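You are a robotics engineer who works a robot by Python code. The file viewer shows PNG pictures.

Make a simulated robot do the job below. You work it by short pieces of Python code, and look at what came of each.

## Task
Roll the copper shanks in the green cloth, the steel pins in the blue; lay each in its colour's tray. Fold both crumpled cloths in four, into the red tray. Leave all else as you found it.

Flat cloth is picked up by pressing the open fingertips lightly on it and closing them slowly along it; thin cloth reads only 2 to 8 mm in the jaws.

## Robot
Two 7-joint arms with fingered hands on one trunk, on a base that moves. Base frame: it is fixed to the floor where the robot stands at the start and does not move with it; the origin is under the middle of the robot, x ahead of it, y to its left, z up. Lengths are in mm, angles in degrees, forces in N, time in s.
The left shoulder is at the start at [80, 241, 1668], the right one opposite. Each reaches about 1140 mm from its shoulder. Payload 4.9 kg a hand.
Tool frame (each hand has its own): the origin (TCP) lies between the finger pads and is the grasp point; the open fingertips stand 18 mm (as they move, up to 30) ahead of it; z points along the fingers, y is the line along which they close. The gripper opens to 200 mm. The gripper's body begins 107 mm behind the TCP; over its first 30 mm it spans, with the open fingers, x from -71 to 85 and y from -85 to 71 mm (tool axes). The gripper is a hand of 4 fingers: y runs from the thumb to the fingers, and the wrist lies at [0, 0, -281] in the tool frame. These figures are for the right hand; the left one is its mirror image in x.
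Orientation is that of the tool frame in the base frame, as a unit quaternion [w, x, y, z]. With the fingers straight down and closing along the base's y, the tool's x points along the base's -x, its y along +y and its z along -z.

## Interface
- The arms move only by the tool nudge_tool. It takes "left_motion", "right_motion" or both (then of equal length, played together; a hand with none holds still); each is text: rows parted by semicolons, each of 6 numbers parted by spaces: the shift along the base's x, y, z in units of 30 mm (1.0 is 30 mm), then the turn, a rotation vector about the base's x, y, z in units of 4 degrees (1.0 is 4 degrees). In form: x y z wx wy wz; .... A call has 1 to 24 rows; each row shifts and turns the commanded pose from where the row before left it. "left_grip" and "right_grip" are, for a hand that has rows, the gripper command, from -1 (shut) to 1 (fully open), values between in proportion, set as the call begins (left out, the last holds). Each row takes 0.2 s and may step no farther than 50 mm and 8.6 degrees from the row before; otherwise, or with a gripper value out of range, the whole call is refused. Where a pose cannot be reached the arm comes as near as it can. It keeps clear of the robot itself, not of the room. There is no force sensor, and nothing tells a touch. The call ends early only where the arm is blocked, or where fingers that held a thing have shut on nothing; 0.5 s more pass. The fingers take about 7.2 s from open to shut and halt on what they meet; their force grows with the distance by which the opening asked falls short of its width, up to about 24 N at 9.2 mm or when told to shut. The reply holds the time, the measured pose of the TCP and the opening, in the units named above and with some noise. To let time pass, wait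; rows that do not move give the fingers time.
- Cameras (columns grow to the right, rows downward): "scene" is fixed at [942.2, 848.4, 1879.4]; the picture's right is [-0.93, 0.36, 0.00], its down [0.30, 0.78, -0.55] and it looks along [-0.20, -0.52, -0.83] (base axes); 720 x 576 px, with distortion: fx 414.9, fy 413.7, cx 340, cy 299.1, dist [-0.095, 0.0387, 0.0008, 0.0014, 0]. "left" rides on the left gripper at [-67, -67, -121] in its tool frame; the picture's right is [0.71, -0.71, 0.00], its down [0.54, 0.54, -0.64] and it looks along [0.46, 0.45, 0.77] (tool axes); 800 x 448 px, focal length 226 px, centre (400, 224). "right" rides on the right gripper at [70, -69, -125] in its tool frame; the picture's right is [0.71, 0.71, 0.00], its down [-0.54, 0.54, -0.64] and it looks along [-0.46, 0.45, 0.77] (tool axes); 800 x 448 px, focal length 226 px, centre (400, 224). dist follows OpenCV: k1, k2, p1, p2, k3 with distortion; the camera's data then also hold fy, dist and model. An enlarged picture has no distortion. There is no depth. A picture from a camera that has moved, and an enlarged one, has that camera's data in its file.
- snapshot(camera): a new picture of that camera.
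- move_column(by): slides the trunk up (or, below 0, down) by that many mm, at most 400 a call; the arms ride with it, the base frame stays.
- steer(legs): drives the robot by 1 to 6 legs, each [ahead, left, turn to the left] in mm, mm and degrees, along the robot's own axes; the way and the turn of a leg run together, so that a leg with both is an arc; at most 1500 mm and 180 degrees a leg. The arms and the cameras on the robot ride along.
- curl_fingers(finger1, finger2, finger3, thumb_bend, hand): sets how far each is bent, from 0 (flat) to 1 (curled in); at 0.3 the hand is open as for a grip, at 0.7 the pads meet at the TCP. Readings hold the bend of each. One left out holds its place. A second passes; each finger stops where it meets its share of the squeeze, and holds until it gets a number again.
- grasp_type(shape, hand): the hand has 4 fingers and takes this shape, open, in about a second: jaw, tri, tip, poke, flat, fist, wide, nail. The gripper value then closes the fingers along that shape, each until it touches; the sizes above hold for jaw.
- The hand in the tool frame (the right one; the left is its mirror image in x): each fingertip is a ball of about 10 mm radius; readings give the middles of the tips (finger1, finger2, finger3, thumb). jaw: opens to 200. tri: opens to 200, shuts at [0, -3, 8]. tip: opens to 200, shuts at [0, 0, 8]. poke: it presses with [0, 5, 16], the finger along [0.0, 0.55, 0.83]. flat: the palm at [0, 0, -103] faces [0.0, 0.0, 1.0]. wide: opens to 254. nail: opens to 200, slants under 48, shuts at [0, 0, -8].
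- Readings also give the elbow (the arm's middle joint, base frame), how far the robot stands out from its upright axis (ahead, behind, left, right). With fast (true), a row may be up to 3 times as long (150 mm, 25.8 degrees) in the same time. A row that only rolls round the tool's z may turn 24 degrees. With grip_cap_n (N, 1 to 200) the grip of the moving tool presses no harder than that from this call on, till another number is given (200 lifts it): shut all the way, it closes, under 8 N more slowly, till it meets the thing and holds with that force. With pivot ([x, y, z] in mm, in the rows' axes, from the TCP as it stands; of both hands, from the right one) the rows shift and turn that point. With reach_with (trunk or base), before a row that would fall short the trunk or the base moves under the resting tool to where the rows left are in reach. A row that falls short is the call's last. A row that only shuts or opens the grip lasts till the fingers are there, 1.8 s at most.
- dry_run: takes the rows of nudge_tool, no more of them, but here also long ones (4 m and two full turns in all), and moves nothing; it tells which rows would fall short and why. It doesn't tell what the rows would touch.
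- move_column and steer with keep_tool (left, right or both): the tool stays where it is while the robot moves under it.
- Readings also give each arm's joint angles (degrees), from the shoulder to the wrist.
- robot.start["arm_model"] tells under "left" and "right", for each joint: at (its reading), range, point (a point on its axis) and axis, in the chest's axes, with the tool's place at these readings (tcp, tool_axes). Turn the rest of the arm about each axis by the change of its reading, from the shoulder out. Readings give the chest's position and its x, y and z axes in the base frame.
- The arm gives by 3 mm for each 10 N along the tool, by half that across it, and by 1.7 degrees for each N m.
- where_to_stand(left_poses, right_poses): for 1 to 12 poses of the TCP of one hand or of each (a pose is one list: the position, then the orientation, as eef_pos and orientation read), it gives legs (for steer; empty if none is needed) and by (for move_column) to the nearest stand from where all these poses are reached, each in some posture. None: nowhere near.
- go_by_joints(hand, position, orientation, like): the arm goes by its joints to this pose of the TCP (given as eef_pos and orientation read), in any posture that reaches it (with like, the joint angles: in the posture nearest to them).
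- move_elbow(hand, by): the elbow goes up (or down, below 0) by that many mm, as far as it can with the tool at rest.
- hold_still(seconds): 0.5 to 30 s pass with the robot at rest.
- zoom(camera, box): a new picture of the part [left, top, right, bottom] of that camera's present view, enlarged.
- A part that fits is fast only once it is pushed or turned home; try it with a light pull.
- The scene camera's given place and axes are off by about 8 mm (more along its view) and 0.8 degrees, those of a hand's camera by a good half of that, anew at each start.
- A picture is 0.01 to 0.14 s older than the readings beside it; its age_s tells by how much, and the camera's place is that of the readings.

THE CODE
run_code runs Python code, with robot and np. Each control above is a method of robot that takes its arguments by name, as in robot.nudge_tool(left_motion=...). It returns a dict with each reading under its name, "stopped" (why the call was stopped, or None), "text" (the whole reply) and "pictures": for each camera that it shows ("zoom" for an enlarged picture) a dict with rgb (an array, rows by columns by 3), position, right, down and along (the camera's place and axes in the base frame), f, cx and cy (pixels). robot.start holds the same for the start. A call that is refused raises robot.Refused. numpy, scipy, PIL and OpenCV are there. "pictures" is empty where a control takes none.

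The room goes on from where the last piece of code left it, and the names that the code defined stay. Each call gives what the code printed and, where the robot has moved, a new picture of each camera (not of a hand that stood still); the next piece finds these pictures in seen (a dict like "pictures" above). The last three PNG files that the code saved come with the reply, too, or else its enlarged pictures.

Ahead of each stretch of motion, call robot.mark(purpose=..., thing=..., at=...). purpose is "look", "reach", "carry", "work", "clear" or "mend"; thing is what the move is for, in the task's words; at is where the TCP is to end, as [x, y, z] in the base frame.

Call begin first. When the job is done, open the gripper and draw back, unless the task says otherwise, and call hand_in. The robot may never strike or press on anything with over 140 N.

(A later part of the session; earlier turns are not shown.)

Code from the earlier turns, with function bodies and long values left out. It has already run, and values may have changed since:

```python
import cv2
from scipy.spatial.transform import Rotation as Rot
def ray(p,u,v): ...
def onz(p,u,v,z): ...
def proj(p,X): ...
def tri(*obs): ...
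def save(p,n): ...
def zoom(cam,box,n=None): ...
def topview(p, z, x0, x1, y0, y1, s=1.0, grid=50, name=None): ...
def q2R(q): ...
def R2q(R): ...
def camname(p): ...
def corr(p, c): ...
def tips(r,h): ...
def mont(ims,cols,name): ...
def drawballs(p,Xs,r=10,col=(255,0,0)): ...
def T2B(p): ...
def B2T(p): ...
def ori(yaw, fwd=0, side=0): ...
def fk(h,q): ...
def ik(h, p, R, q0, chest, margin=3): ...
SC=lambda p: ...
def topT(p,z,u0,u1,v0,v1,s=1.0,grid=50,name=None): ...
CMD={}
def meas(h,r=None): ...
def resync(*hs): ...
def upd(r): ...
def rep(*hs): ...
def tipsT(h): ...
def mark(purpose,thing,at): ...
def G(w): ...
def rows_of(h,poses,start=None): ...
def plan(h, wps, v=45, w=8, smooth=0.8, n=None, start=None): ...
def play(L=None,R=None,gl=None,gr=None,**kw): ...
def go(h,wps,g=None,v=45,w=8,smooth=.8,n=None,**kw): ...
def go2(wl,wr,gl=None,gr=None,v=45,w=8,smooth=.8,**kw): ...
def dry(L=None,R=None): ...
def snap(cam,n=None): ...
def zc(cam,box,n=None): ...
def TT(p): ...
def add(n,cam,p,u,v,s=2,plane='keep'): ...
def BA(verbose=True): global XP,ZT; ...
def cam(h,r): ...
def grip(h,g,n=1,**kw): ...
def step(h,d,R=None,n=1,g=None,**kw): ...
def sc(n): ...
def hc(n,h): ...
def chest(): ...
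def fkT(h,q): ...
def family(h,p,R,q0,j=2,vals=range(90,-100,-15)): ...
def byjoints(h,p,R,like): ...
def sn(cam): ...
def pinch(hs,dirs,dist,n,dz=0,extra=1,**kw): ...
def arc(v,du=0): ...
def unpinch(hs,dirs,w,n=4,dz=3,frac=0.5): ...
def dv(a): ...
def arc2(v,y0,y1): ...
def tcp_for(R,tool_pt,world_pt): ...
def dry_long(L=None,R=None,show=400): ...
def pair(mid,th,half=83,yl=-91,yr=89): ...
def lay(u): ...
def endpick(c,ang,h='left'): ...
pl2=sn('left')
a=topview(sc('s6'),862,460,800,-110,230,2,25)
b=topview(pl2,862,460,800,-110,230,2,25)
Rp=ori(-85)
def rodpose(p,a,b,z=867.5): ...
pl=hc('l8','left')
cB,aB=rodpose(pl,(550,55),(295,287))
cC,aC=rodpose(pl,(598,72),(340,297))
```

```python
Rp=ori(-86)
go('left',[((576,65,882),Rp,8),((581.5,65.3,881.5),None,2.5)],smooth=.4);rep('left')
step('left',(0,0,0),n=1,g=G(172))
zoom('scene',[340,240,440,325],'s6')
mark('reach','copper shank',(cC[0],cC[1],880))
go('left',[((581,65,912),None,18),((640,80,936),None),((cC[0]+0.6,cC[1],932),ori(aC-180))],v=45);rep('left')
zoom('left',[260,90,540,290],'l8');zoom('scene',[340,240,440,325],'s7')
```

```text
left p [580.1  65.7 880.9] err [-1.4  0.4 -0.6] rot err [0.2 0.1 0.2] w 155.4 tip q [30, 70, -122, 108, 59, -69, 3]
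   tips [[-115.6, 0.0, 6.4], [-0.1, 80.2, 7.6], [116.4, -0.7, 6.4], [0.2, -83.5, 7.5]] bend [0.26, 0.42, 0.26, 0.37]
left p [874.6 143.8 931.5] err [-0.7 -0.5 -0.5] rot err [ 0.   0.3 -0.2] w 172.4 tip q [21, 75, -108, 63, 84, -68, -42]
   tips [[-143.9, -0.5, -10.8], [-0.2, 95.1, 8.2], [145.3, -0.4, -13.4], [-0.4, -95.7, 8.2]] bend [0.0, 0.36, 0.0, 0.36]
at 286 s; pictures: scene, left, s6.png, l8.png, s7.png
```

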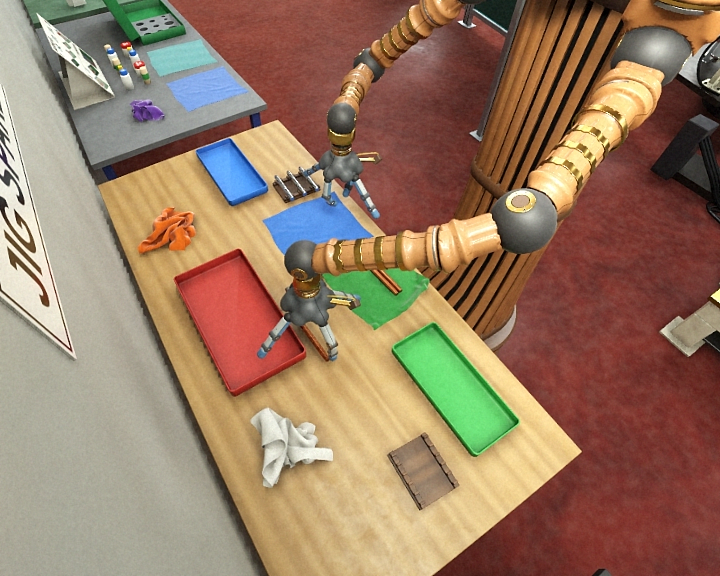

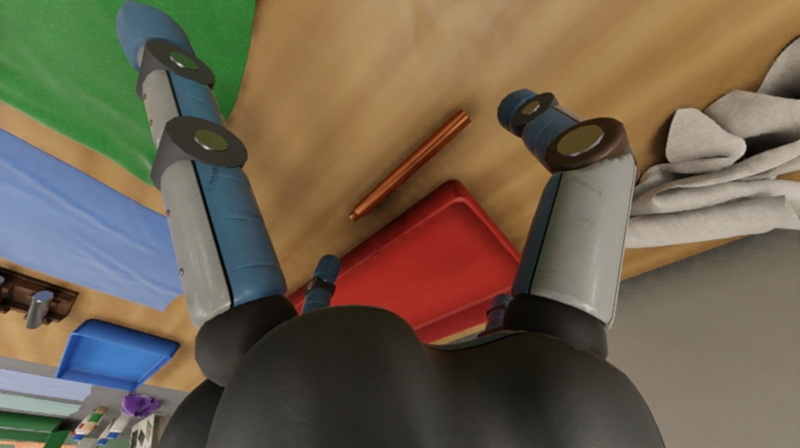

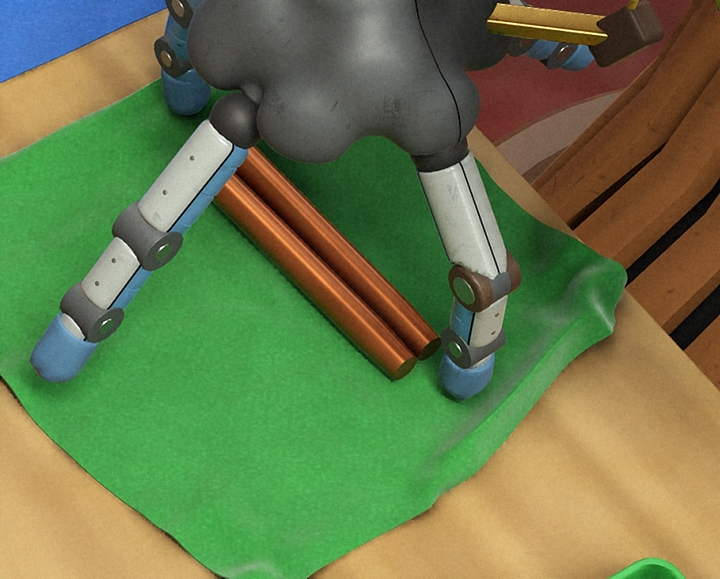

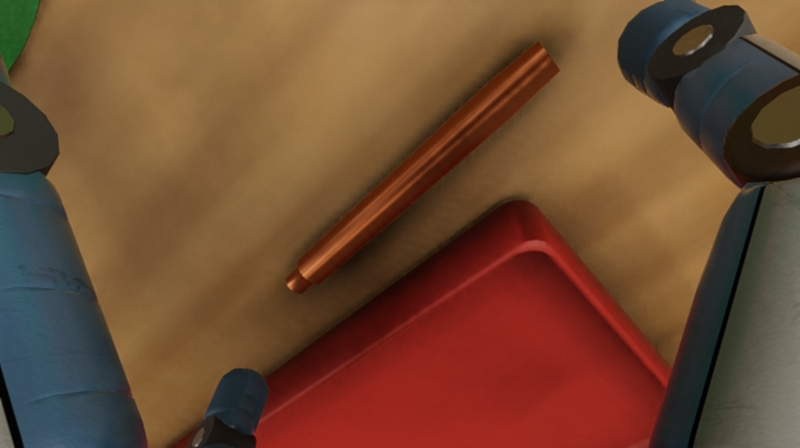

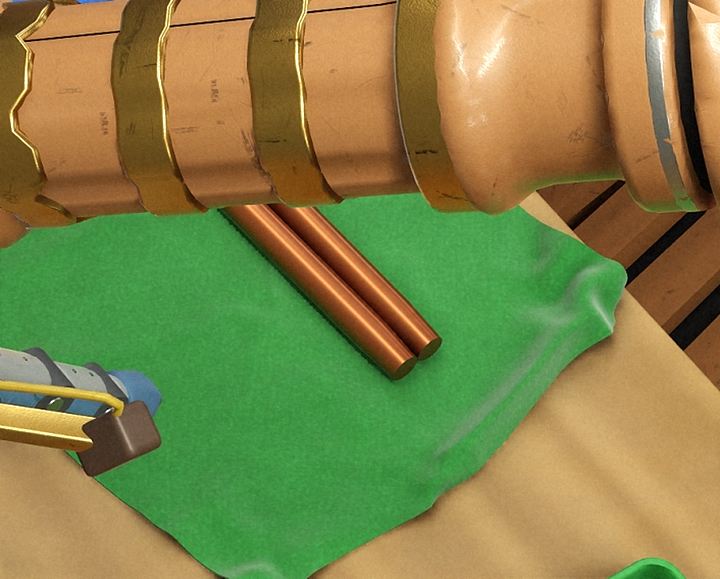

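```python
ps_=sc('s7')
e1=onz(ps_,403,369,868.5);e2=onz(ps_,429,348,868.5);print(e1.round(1),e2.round(1),np.linalg.norm(e1-e2))
cC,aC=rodpose(hc('l8','left'),(549,56),(293,286))
endpick(cC+np.array([0.6,0,0]),aC)
mark('carry','copper shank',(587,66,893))
go('left',[((cC[0],cC[1],905),None,9),((cC[0],cC[1],932),None,20),((810,135,938),None),((600,68,935),Rp),((588.5,66,908),Rp,20)],v=40);rep('left')
go('left',[((588.3,66,893.2),None,5)],smooth=.4);rep('left')
zoom('left',[280,80,540,300],'l8');zoom('scene',[360,255,430,315],'s6')
```

```text
[591.4 142.7 868.5] [575.2 139.7 868.5] 16.450714926838426
[875.2 143.7 867.5] 151.5 92.6
left p [875.  143.4 880.3] err [-0.7 -0.3  0.1] rot err [ 0.1 -0.  -0. ] w 142.9 tip q [19, 70, -107, 56, 82, -65, -46]
   tips [[-129.9, -0.5, -1.8], [-0.1, 79.8, 8.4], [131.8, -0.3, -3.6], [-0.4, -83.9, 7.8]] bend [0.15, 0.42, 0.15, 0.41]
left p [587.6  66.4 908. ] err [-0.9  0.4  0. ] rot err [-0.1  0.1 -0.1] w 142.6 tip q [31, 72, -120, 110, 62, -69, 3]
   tips [[-122.1, -0.1, 4.5], [-0.1, 79.8, 8.4], [115.3, -0.4, 5.5], [-0.4, -83.9, 7.8]] bend [0.2, 0.42, 0.26, 0.41]
left p [587.6  66.7 894.4] err [-0.7  0.7  1.2] rot err [-0.1  0.1 -0.1] w 142.6 tip q [30, 71, -121, 108, 61, -69, 2]
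   tips [[-122.1, -0.1, 4.5], [0.8, 80.1, 8.3], [115.3, -0.4, 5.5], [-0.4, -83.9, 7.8]] bend [0.2, 0.42, 0.26, 0.41]
at 294 s; pictures: scene, left, l8.png, s6.png
```

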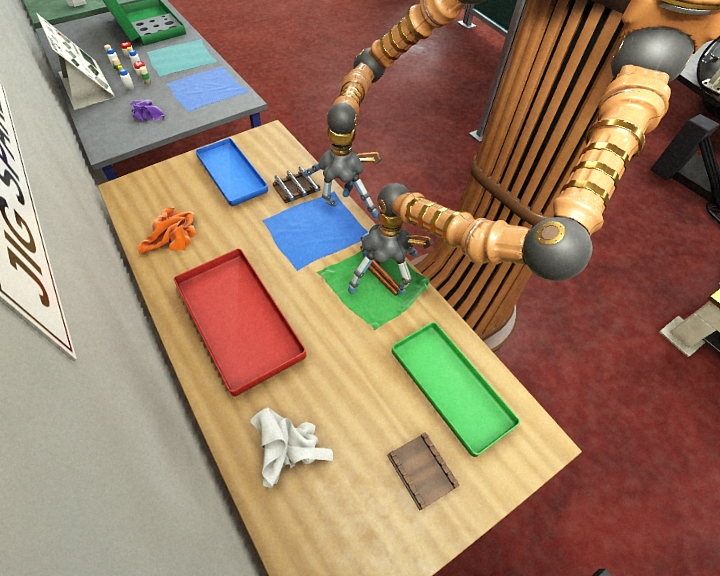

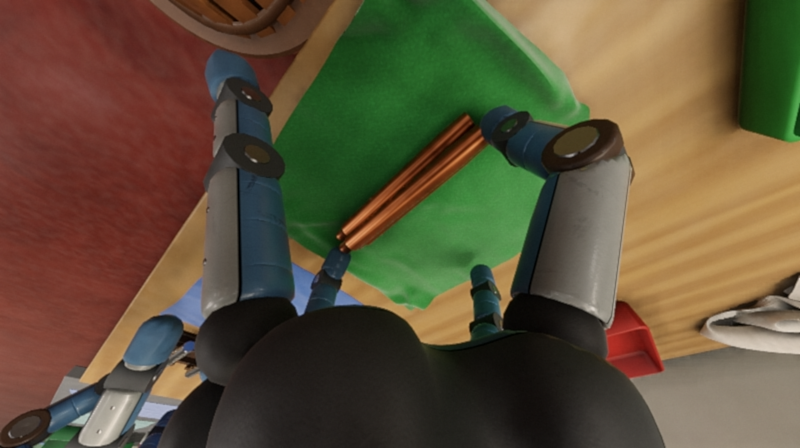

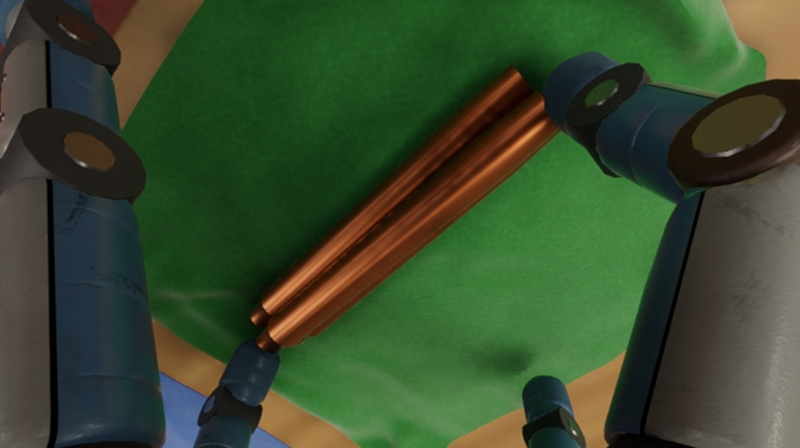

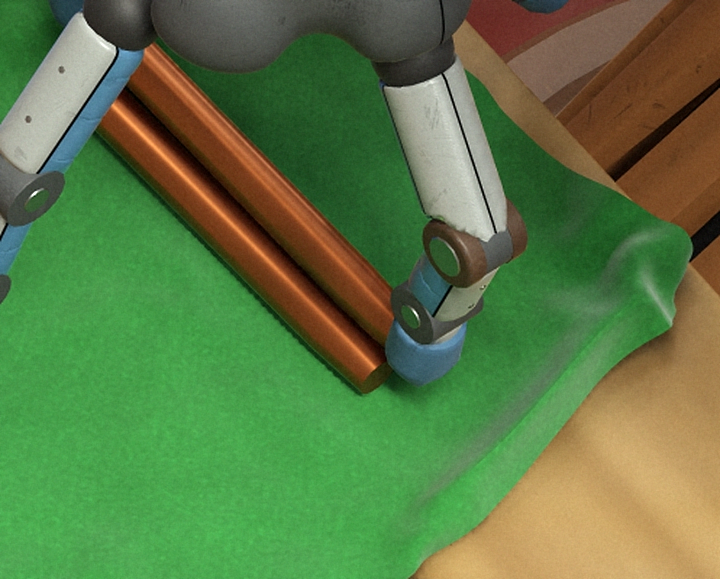

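```python
mark('clear','copper shanks',(587,66,930))
step('left',(0,0,1),n=1,g=G(170));rep('left')
zoom('left',[280,80,540,300],'l8');zoom('scene',[360,255,430,315],'s6')
```

```text
left p [587.7  66.5 893.7] err [-0.6  0.5 -0.5] rot err [-0.1  0.2 -0.1] w 158.8 tip q [30, 71, -121, 108, 61, -69, 2]
   tips [[-121.2, -0.1, 4.5], [0.7, 82.4, 8.3], [115.3, -0.4, 5.5], [0.4, -85.9, 7.5]] bend [0.22, 0.41, 0.26, 0.36]
at 295 s; pictures: scene, left, l8.png, s6.png
```

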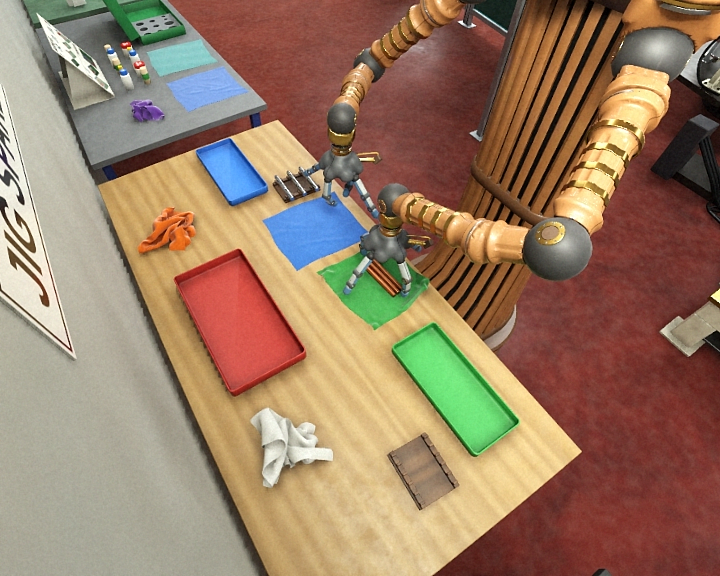

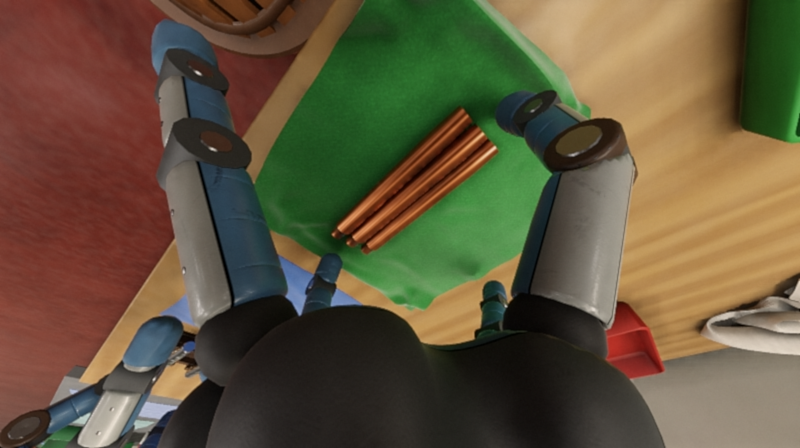

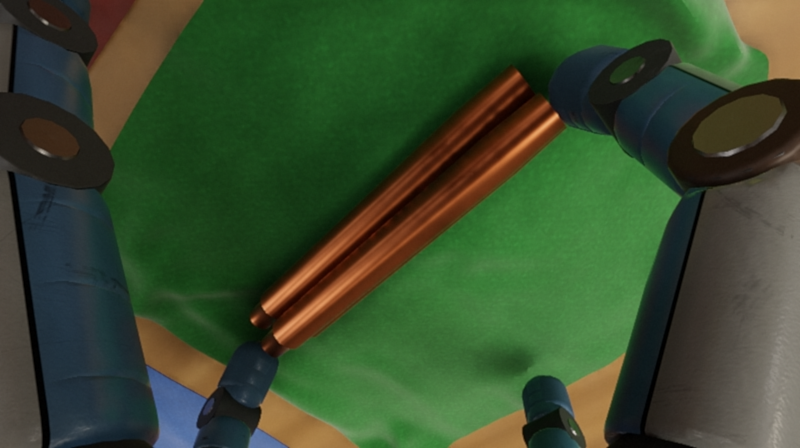

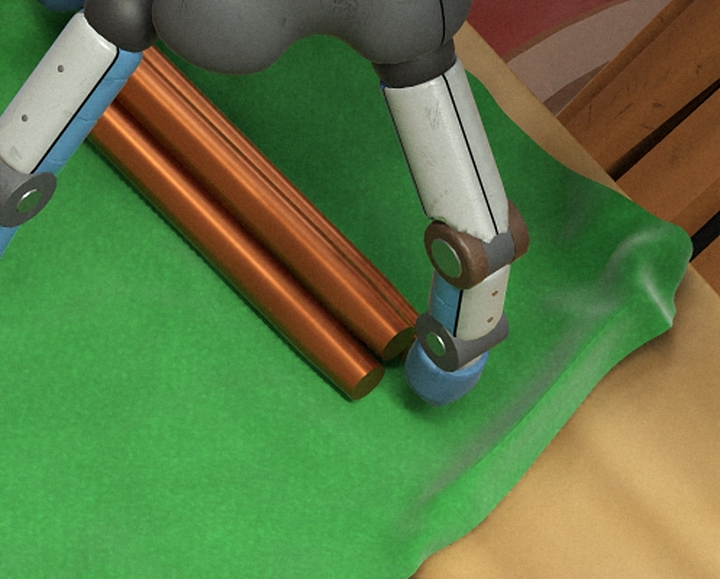

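```python
def edgepose(f2_u,f2_z,v,w,tilt=25,yaw=4):
    R=Rot.from_euler('z',yaw,degrees=True).as_matrix()@ori(0,tilt)
    return tcp_for(R,(0,w/2+10,8),(f2_u,v,f2_z)),R
p0,R0e=edgepose(527,871,62,45);p1,_=edgepose(492,871,62,45)
print(p0,p1,[ (p1+R0e@np.array(t)).round() for t in [(0,-32.5,8),(146,0,-13),(0,0,-281),(-67,-67,-121)]])
wl=[((587,66,915),None,18),(p0+(5,0,45),R0e),(p0+(0,0,12),None,15)]
PL=plan('left',wl,n=23)
dry_long(PL[::3]+[(p0,R0e),(p1,R0e)],None,400)
```

```text
[494.24403755  59.70947997 864.51536879] [459.24403755  59.70947997 864.51536879] [array([433.,  58., 844.]), array([444., 205., 876.]), array([ 341.,   51., 1119.]), array([352., -15., 946.])]
every row is in reach
left fingertips at the last pose, as now bent (base frame): [[471.0, 12.0, 874.0], [524.0, 175.0, 897.0], [394.0, 288.0, 874.0], [358.0, 129.0, 817.0]]
at 296 s; pictures: scene, left
```

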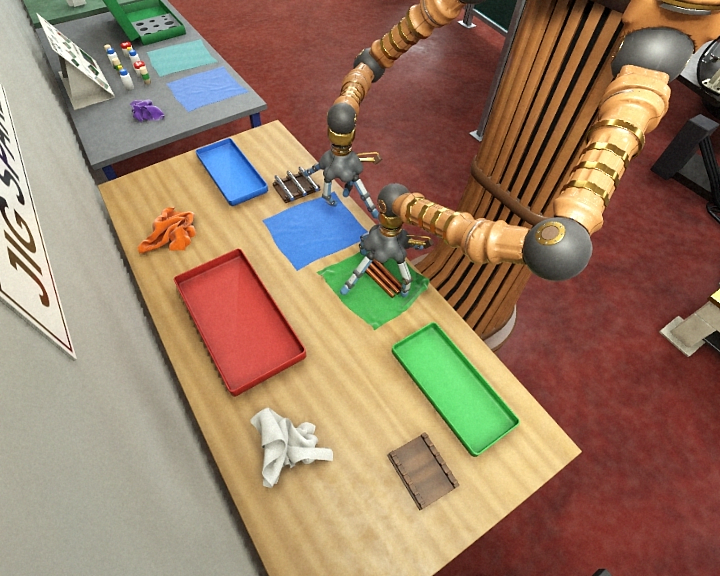

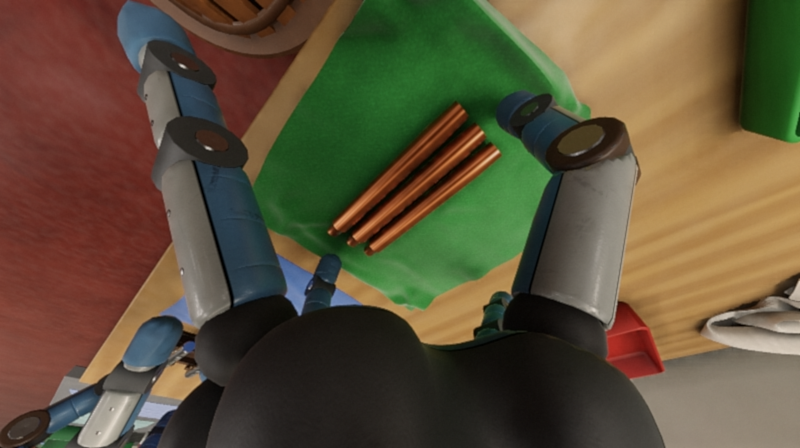

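```python
import inspect
rep('left','right')
print(p0,p1,R0e)
r=robot.snapshot(camera='scene')
from PIL import Image
Image.fromarray(r['pictures']['scene']['rgb']).save('s.png')
```

```text
left p [587.7  66.5 893.7] err [-0.6  0.5 -0.5] rot err [-0.1  0.2 -0.1] w 158.8 tip q [30, 71, -121, 108, 61, -69, 2]
   tips [[-121.2, -0.1, 4.5], [0.7, 82.4, 8.3], [115.3, -0.4, 5.5], [0.4, -85.9, 7.5]] bend [0.22, 0.41, 0.26, 0.36]
right p [ 560.9 -219.1  950.2] err [0.9 0.9 0.2] rot err [-0.4 -0.1  0.1] w 33.5 tip q [78, 44, -109, 124, 42, -102, 31]
   tips [[144.2, -0.3, -12.0], [-0.9, 26.5, 7.8], [-146.5, -0.3, -13.4], [-0.3, -26.7, 7.6]] bend [0.0, 0.63, 0.0, 0.63]
[494.24403755  59.70947997 864.51536879] [459.24403755  59.70947997 864.51536879] [[-6.97564737e-02  9.04100067e-01  4.21588785e-01]
 [ 9.97564050e-01  6.32208354e-02  2.94803597e-02]
 [-9.38401050e-17  4.22618262e-01 -9.06307787e-01]]
at 296 s; pictures: s.png
```

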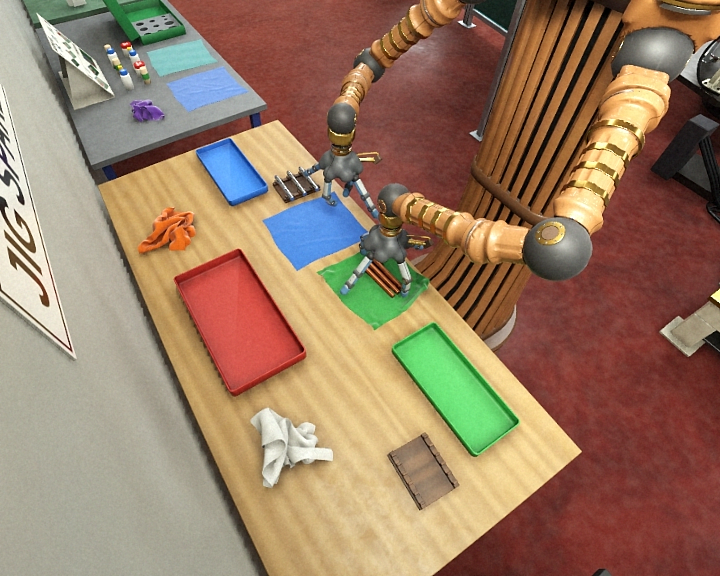

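```python
zoom('scene',(300,220,450,340),'a')
pl=sn('left');pr=sn('right')
mont([pl['rgb'],pr['rgb']],1,'b')
topview(sc('a'),862,440,800,-100,260,2.0,50,'c')
print(len(PL)); 
for p,R in PL: print(p.round(1), (Rot.from_matrix(R).as_rotvec(degrees=True)).round(0))
```

```text
23
[587.8  66.  898.9] [180.   7.   0.]
[586.7  65.9 905.1] [180.   8.   0.]
[584.   65.8 911. ] [179.  11.   1.]
[579.7  65.5 913.7] [178.  18.   3.]
[574.5  65.1 914.1] [175.  26.   4.]
[569.1  64.7 913.9] [173.  34.   6.]
[563.6  64.3 913.5] [170.  42.   8.]
[558.2  63.9 913.2] [166.  49.  10.]
[552.7  63.5 912.9] [163.  57.  12.]
[547.3  63.2 912.5] [159.  64.  13.]
[541.8  62.8 912.2] [154.  71.  15.]
[536.4  62.4 911.8] [149.  78.  17.]
[530.9  62.  911.5] [144.  85.  18.]
[525.4  61.6 911.2] [139.  91.  20.]
[520.   61.2 910.8] [133.  97.  21.]
[514.5  60.8 910.4] [127. 103.  23.]
[509.2  60.4 909.9] [121. 108.  24.]
[504.2  60.1 908.2] [116. 113.  25.]
[500.3  59.8 903.8] [112. 116.  26.]
[497.6  59.7 896.1] [110. 117.  26.]
[495.9  59.7 887.3] [110. 118.  26.]
[494.9  59.7 880.7] [110. 118.  26.]
[494.2  59.7 876.5] [110. 118.  26.]
at 296 s; pictures: a.png, b.png, c.png
```

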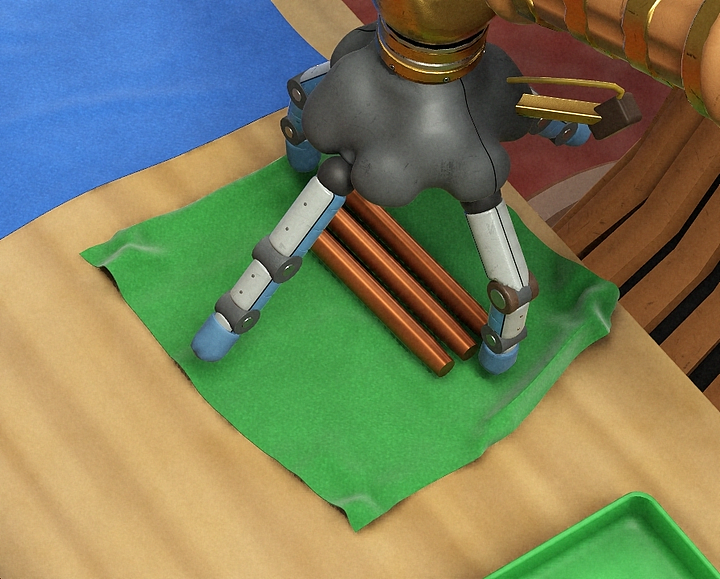

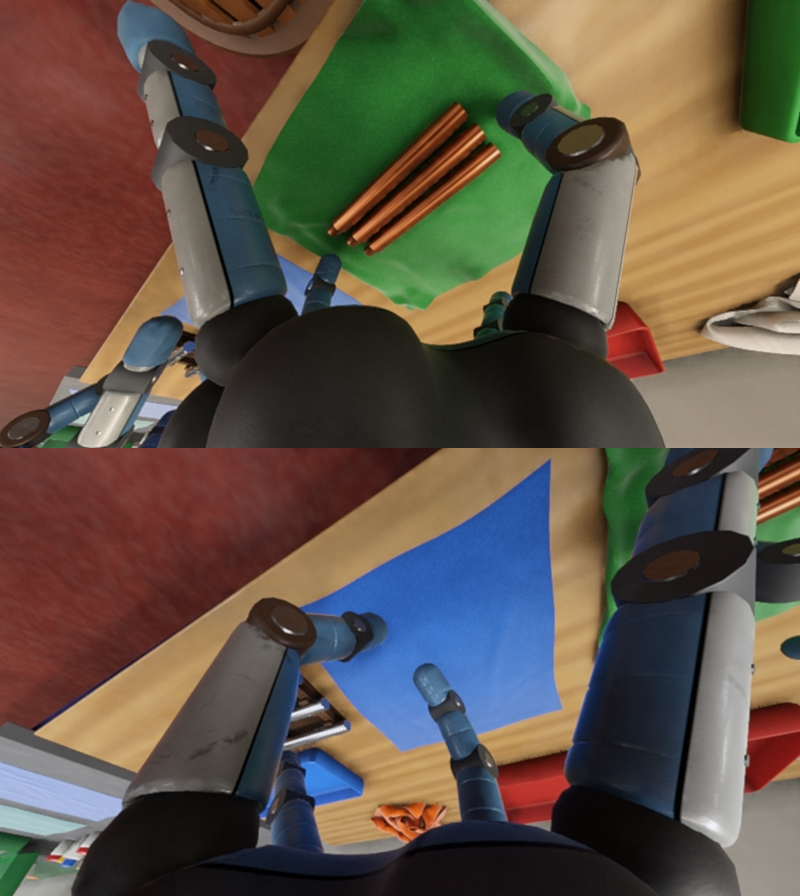

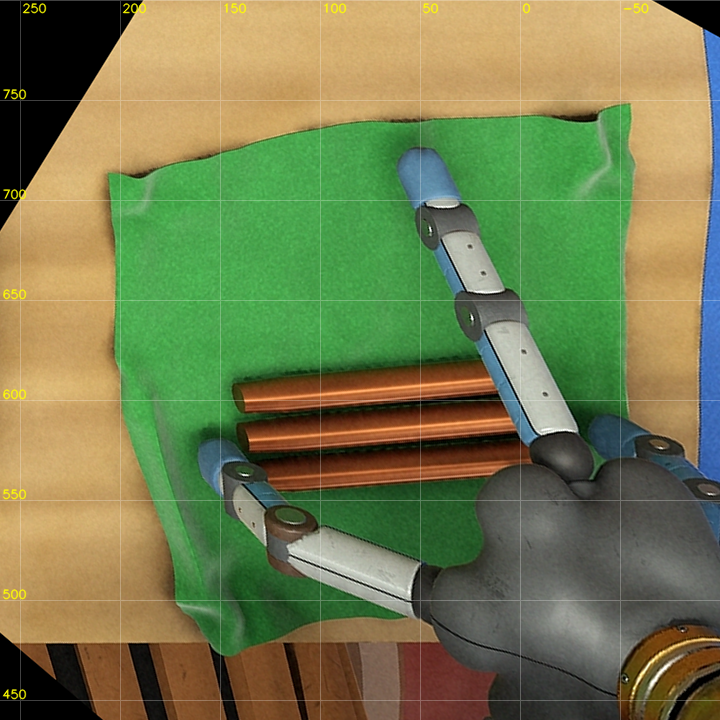

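```python
mark('reach','near edge of the green cloth',p0)
PL2=PL+plan('left',[(p0+np.array([0,0,1.0]),R0e)],v=6,smooth=.3,start=PL[-1])
play(L=PL2,gl=G(45),grip_cap_n=200)
rep('left');print(tipsT('left'))
zoom('scene',(320,220,450,324),'a')
save(sn('left'),'b')
```

```text
left p [493.4  60.  865.1] err [-0.8  0.3 -0.4] rot err [0.2 0.1 0.1] w 45.1 tip q [53, 41, -134, 122, 3, -92, 92]
   tips [[-146.3, 0.4, -13.8], [-0.5, 32.2, 8.1], [146.4, 1.1, -13.7], [0.4, -33.0, 7.6]] bend [0.0, 0.61, 0.0, 0.61]
[[498.54386542 -86.33046697 877.28339604]
 [525.97639279  61.8600078  871.32272245]
 [478.07184524 205.65110135 878.48761883]
 [466.72172016  58.56259392 844.3021593 ]]
at 303 s; pictures: scene, left, a.png, b.png
```

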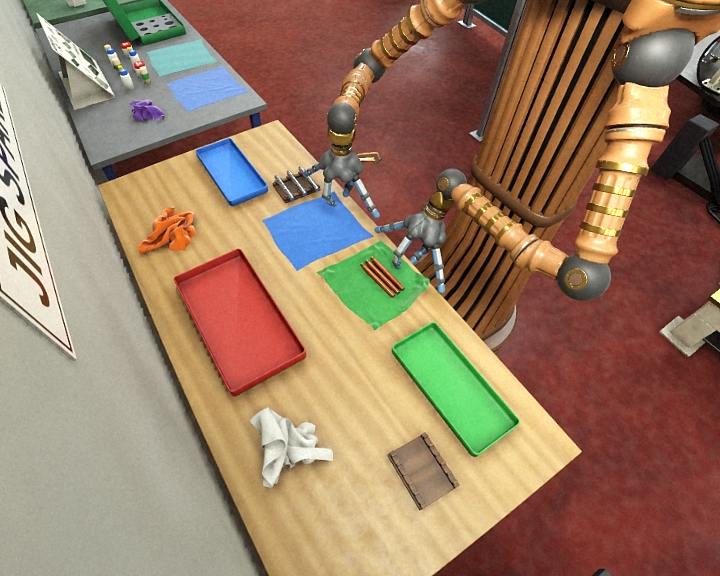

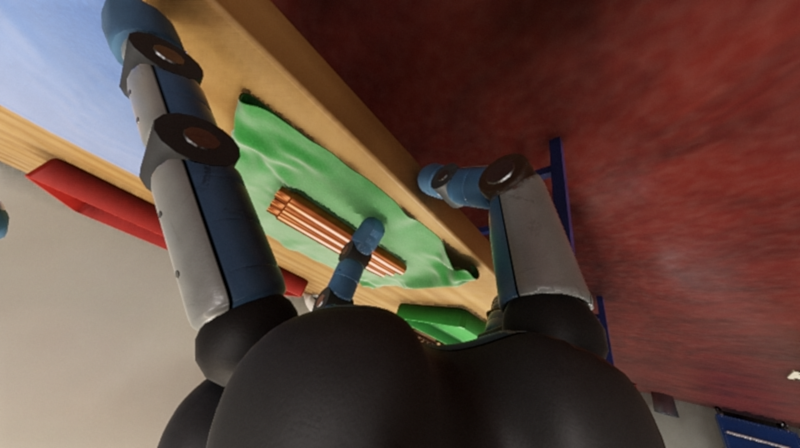

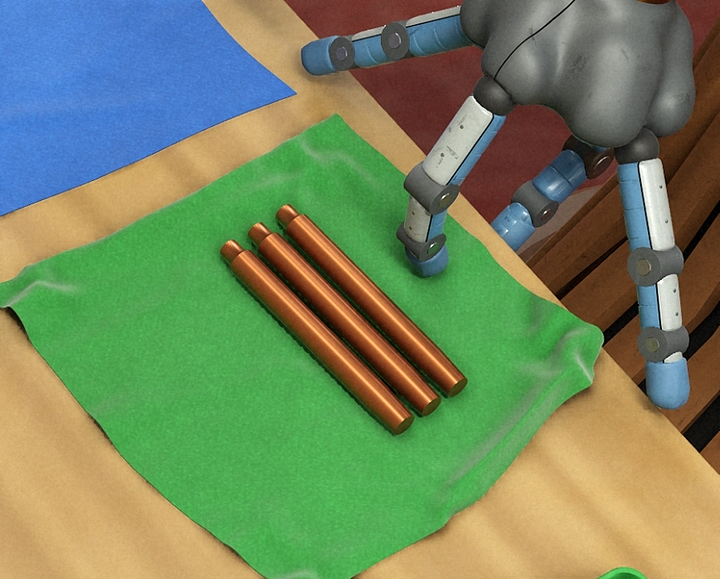

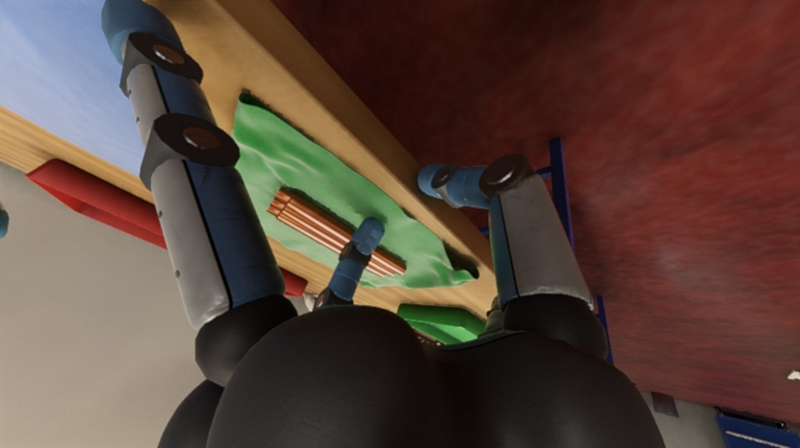

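```python
pa=p0+np.array([0,0,-2.0]); pb=pa+np.array([-32*np.cos(np.radians(4)),-32*np.sin(np.radians(4)),0])
mark('work','near edge of the green cloth',pb)
go('left',[(pa,R0e,3),(pb,None,5)],smooth=.4)
rep('left');print(tipsT('left'))
zoom('scene',(320,220,450,324),'a')
topview(sc('a'),862,420,780,-100,260,2.0,50,'c')
```

```text
left p [464.4  57.9 863.8] err [2.1 0.4 1.3] rot err [ 0.2 -0.5  0.2] w 47.0 tip q [54, 41, -138, 124, 0, -94, 95]
   tips [[-146.3, 0.4, -13.8], [-0.5, 32.2, 8.1], [146.4, 1.1, -13.7], [0.4, -33.0, 7.6]] bend [0.0, 0.61, 0.0, 0.6]
[[469.6338376  -88.46142341 875.97276109]
 [496.89476203  59.77389733 870.34944503]
 [448.69782094 203.48757048 877.09444472]
 [437.91893091  56.39657942 842.73522645]]
at 305 s; pictures: scene, left, a.png, c.png
```

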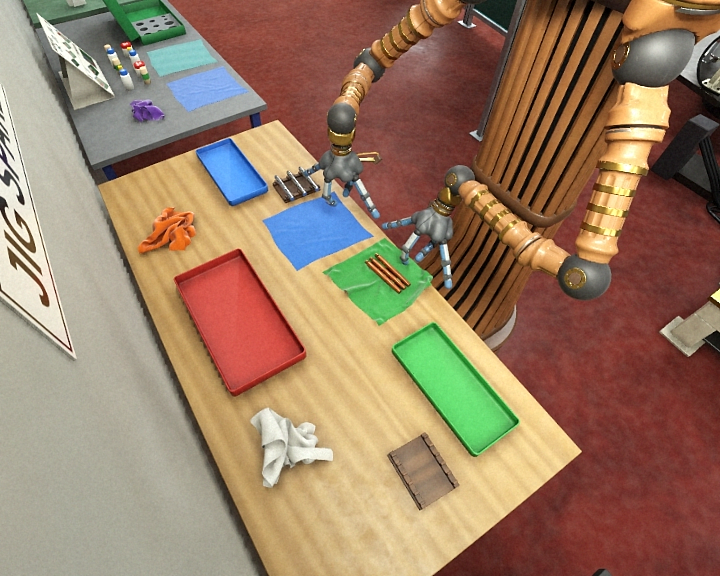

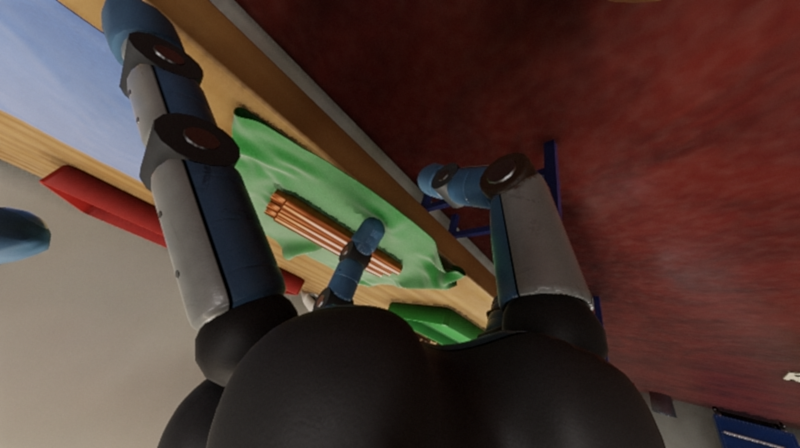

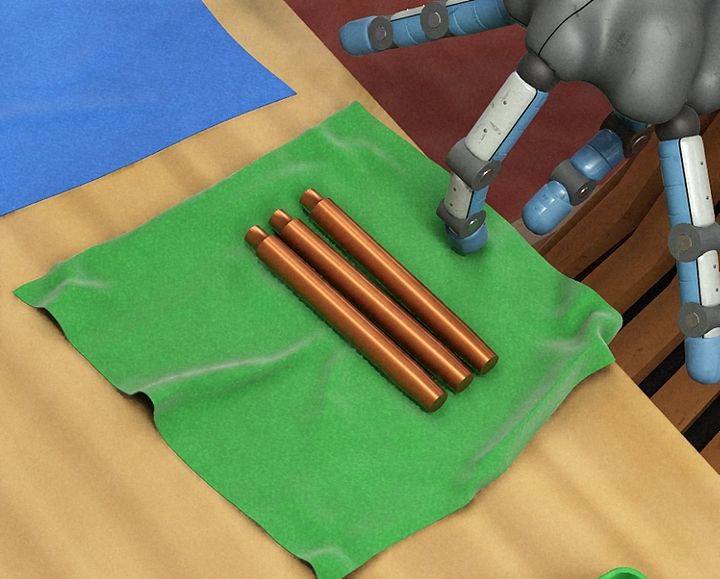

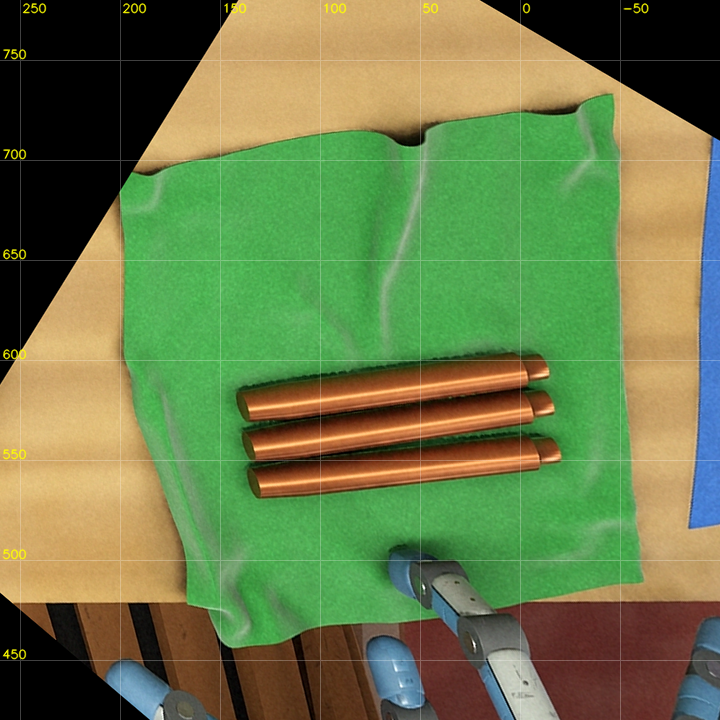

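```python
zoom('left',(290,130,490,290),'b')
zoom('scene',(385,240,435,280),'a')
pb_=hc('b','left');pa_=sc('a')
im=pb_['rgb'].copy();im2=pa_['rgb'].copy()
for u,z,c in ((479,860.5,(255,0,0)),(469,860.5,(255,255,0)),(464,858,(0,255,255))):
    P=np.array([[u,v,z] for v in range(20,101,10)],float)
    for pic,I in((pb_,im),(pa_,im2)):
        for x,y in proj(pic,P): cv2.circle(I,(int(x),int(y)),3,c,-1)
save(im,'b');save(im2,'a')
```

```text
at 305 s; pictures: b.png, a.png
```

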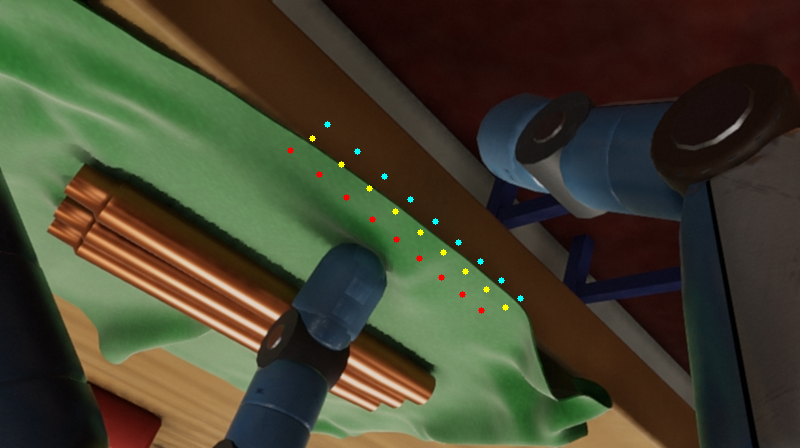

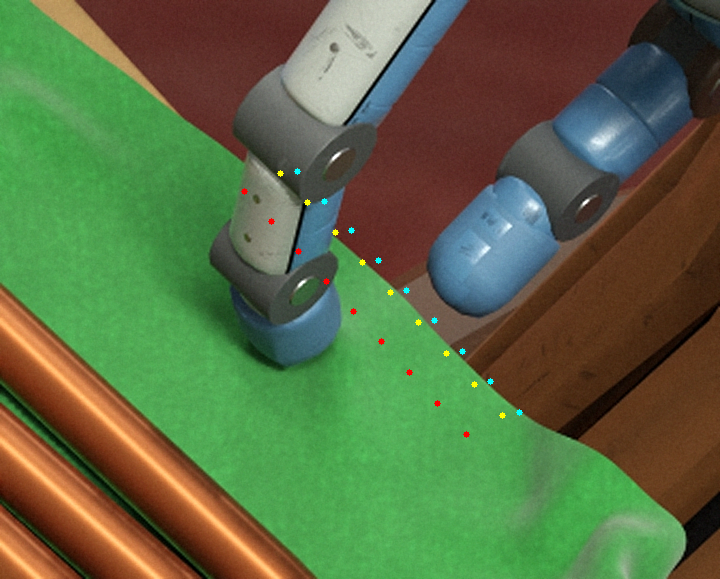

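```python
pc=CMD['left'][0]+np.array([-5,-0.3,0])
pd,_=edgepose(463+65*np.cos(np.radians(25)),874.0,62,45)
pe,_=edgepose(486,872.8,59.5,0)
print(pc,pd,pe)
mark('reach','near edge of the green cloth',pe)
go('left',[(pc,None,4),(pc+np.array([0,0,5.0]),None,4),(pd,None,12)],smooth=.35)
print(tipsT('left'))
n=8
ps=[(pd+(pe-pd)*min(1,(k+1)/n),R0e) for k in range(n+2)]
play(L=ps,gl=-1)
rep('left');print(tipsT('left'))
zoom('left',(290,130,490,290),'b')
zoom('scene',(375,230,445,286),'a')
```

```text
[457.32198794  57.17727281 862.51536879] [489.15404371  59.70947997 867.51536879] [473.58628905  58.63194877 875.82427968]
[[493.84106374 -85.36939655 879.28339604]
 [521.27359111  62.82107822 873.32272245]
 [473.36904356 206.61217177 880.48761883]
 [462.62402177  59.86803666 846.37466943]]
left p [473.   59.6 875.7] err [-0.6  1.  -0.1] rot err [0.3 0.  0.2] w 0.0 tip q [54, 41, -136, 125, 2, -94, 94]
   tips [[-137.8, -0.3, -7.7], [0.1, 9.8, 11.2], [138.0, -0.3, -7.7], [0.4, -8.5, 7.7]] bend [0.03, 0.69, 0.1, 0.71]
[[479.48741604 -78.12389659 881.91770637]
 [486.58294548  60.71372826 869.69488394]
 [459.48859369 196.94715118 883.18490174]
 [468.54374925  59.72402716 865.13003006]]
at 310 s; pictures: scene, left, b.png, a.png
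```

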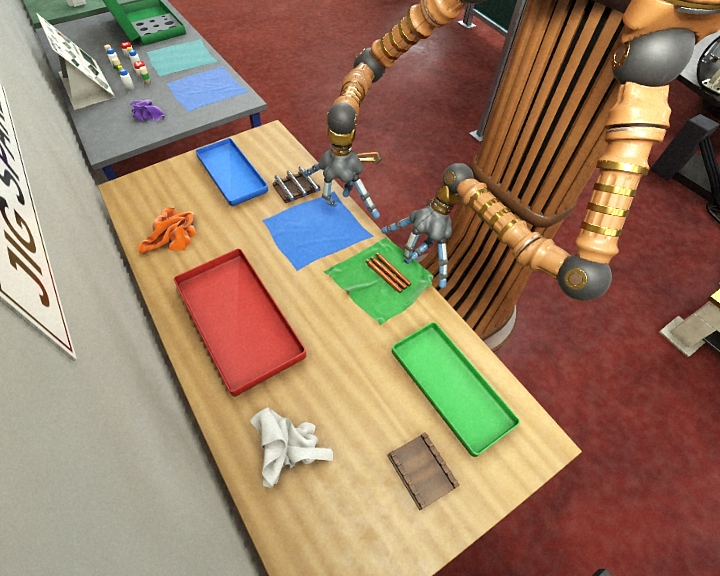

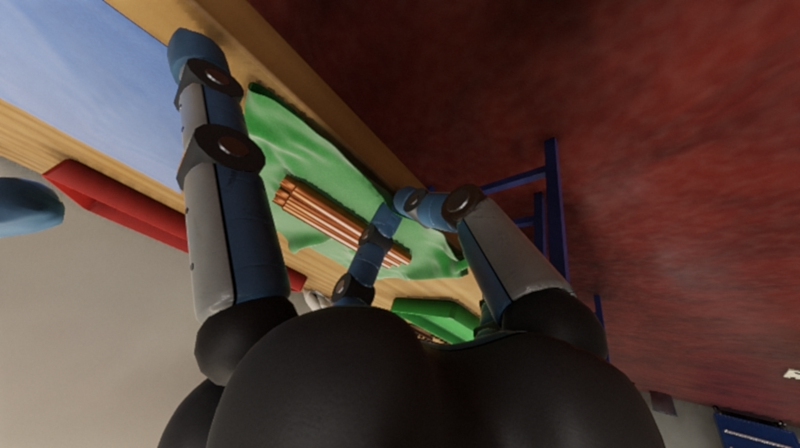

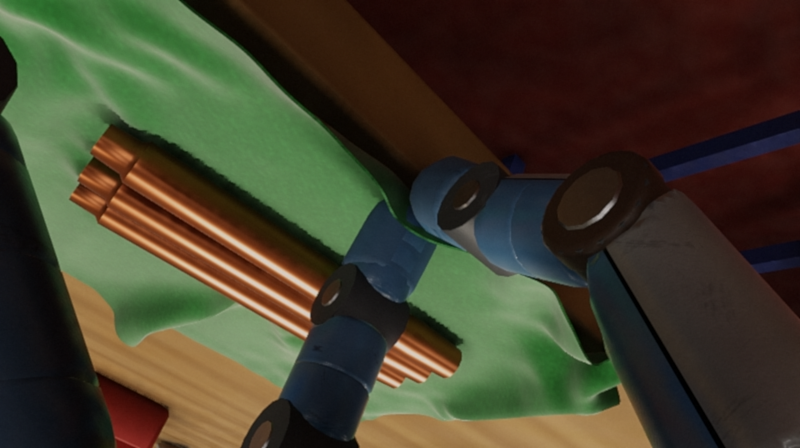

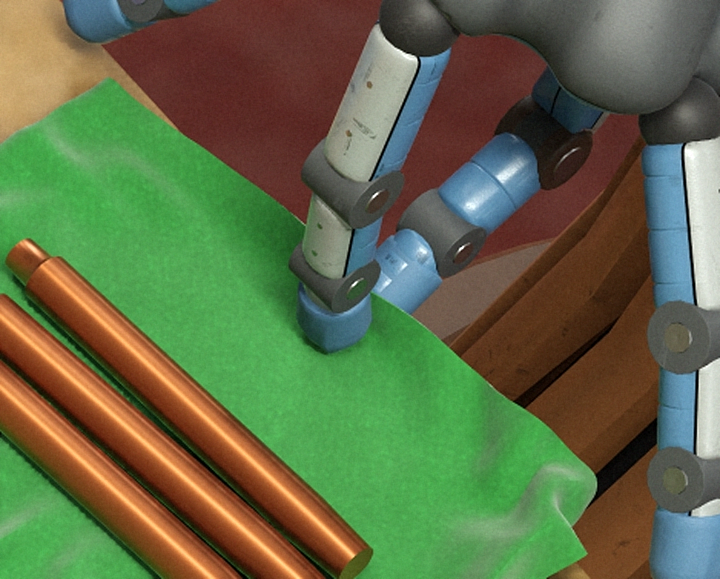

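```python
zoom('scene',(320,220,450,324),'a')
topview(sc('a'),870,420,780,-100,260,2.0,50,'c')
print(tipsT('right'))
```

```text
[[ 518.14431125  -81.33036963  961.26126388]
 [ 586.48640222 -212.25606014  942.49661183]
 [ 603.67643951 -359.14415576  964.75486835]
 [ 535.46462037 -227.33489188  942.71250719]]
at 310 s; pictures: a.png, c.png
```

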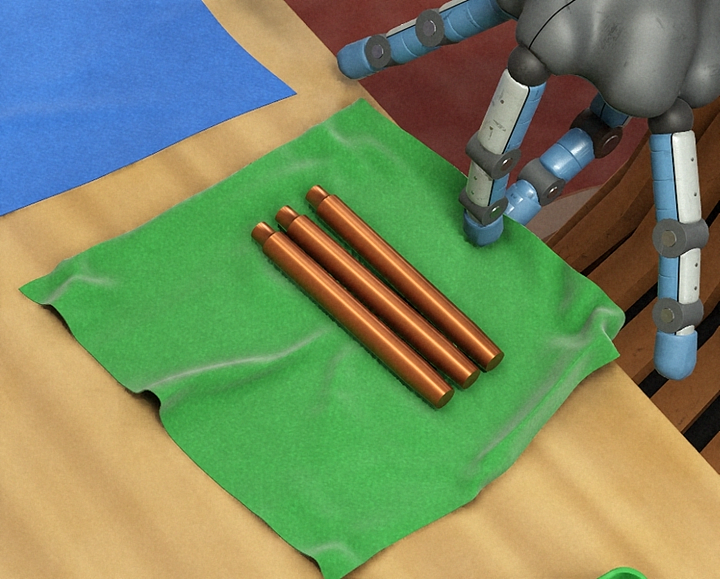

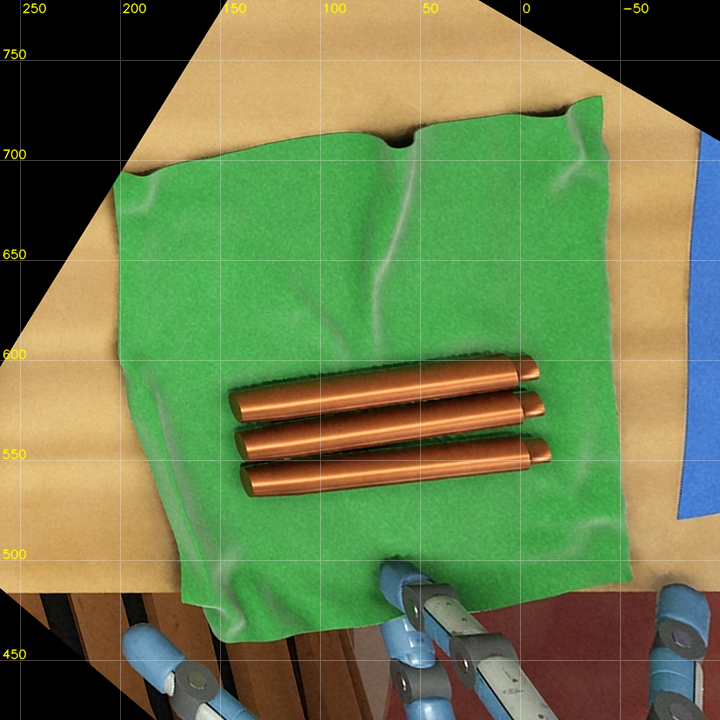

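```python
def Rz(a): return Rot.from_euler('z',a,degrees=True).as_matrix()
yaw=6.0; d=np.array([np.cos(np.radians(yaw)),np.sin(np.radians(yaw)),0])
O=np.array([477.5,60,0.])
def P_(s,z): return O+d*s+np.array([0,0,z])
# pinch-point path (s along fold direction, z), tilt
path=[(4,886,21),(16,903,14),(36,917,4),(62,924,-7),(88,918,-19),(108,904,-29),(121,891,-34),(126,885.5,-35)]
wl=[]
for s,z,t in path:
    R=Rz(yaw)@ori(0,t); wl.append((tcp_for(R,(0,0,9),P_(s,z)),R,14))
wr=[((680,-255,960),None,14)]
n=len(plan('left',wl,14,6,.6))
L=plan('left',wl,14,6,.6,n); R_=plan('right',wr,14,6,.6,n-5)
R_=R_+[R_[-1]]*5
print(n); dry(L,R_)
```

```text
14
every row is in reach
left fingertips at the last pose, as now bent (base frame): [[620.0, 70.0, 893.0], [582.0, 195.0, 877.0], [541.0, 319.0, 894.0], [570.0, 191.0, 891.0]]
right fingertips at the last pose, as now bent (base frame): [[648.0, 14.0, 972.0], [740.0, -100.0, 953.0], [788.0, -241.0, 974.0], [694.0, -126.0, 953.0]]
at 310 s; pictures: scene
```

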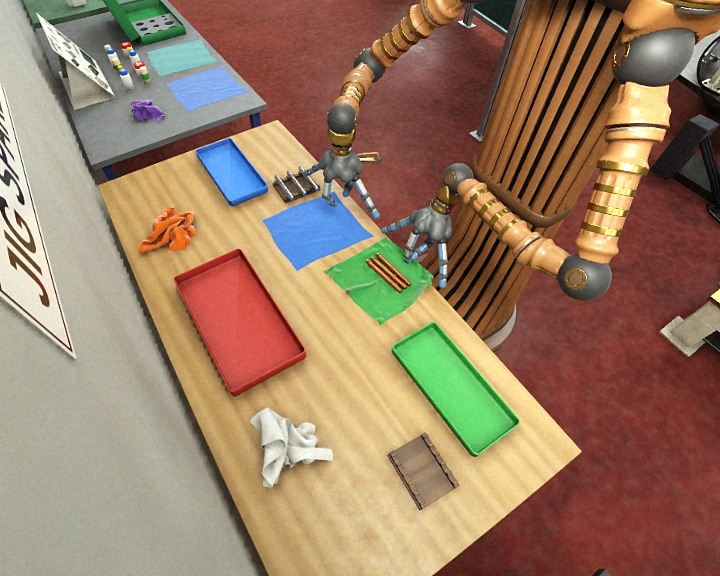

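```python
mark('work','green cloth over the copper shanks',wl[-1][0])
play(L,R_)
rep('left');print(tipsT('left'))
zoom('scene',(310,225,440,329),'a')
save(sn('right'),'b')
```

```text
left p [606.9  73.7 892.1] err [-1.  -0.  -0.8] rot err [ 0.1 -0.2 -0. ] w 0.0 tip q [27, 49, -88, 75, 78, -101, 56]
   tips [[-122.4, 0.2, 3.4], [0.7, 11.9, 11.7], [115.5, 0.8, 6.1], [-0.1, -2.1, 3.1]] bend [0.2, 0.67, 0.26, 0.74]
[[617.95520952 -48.24582277 889.10406795]
 [609.94644881  74.69984862 875.70214133]
 [592.07152637 188.24604522 886.71841952]
 [603.47647932  73.20507239 890.752229  ]]
at 314 s; pictures: scene, right, left, a.png, b.png
```

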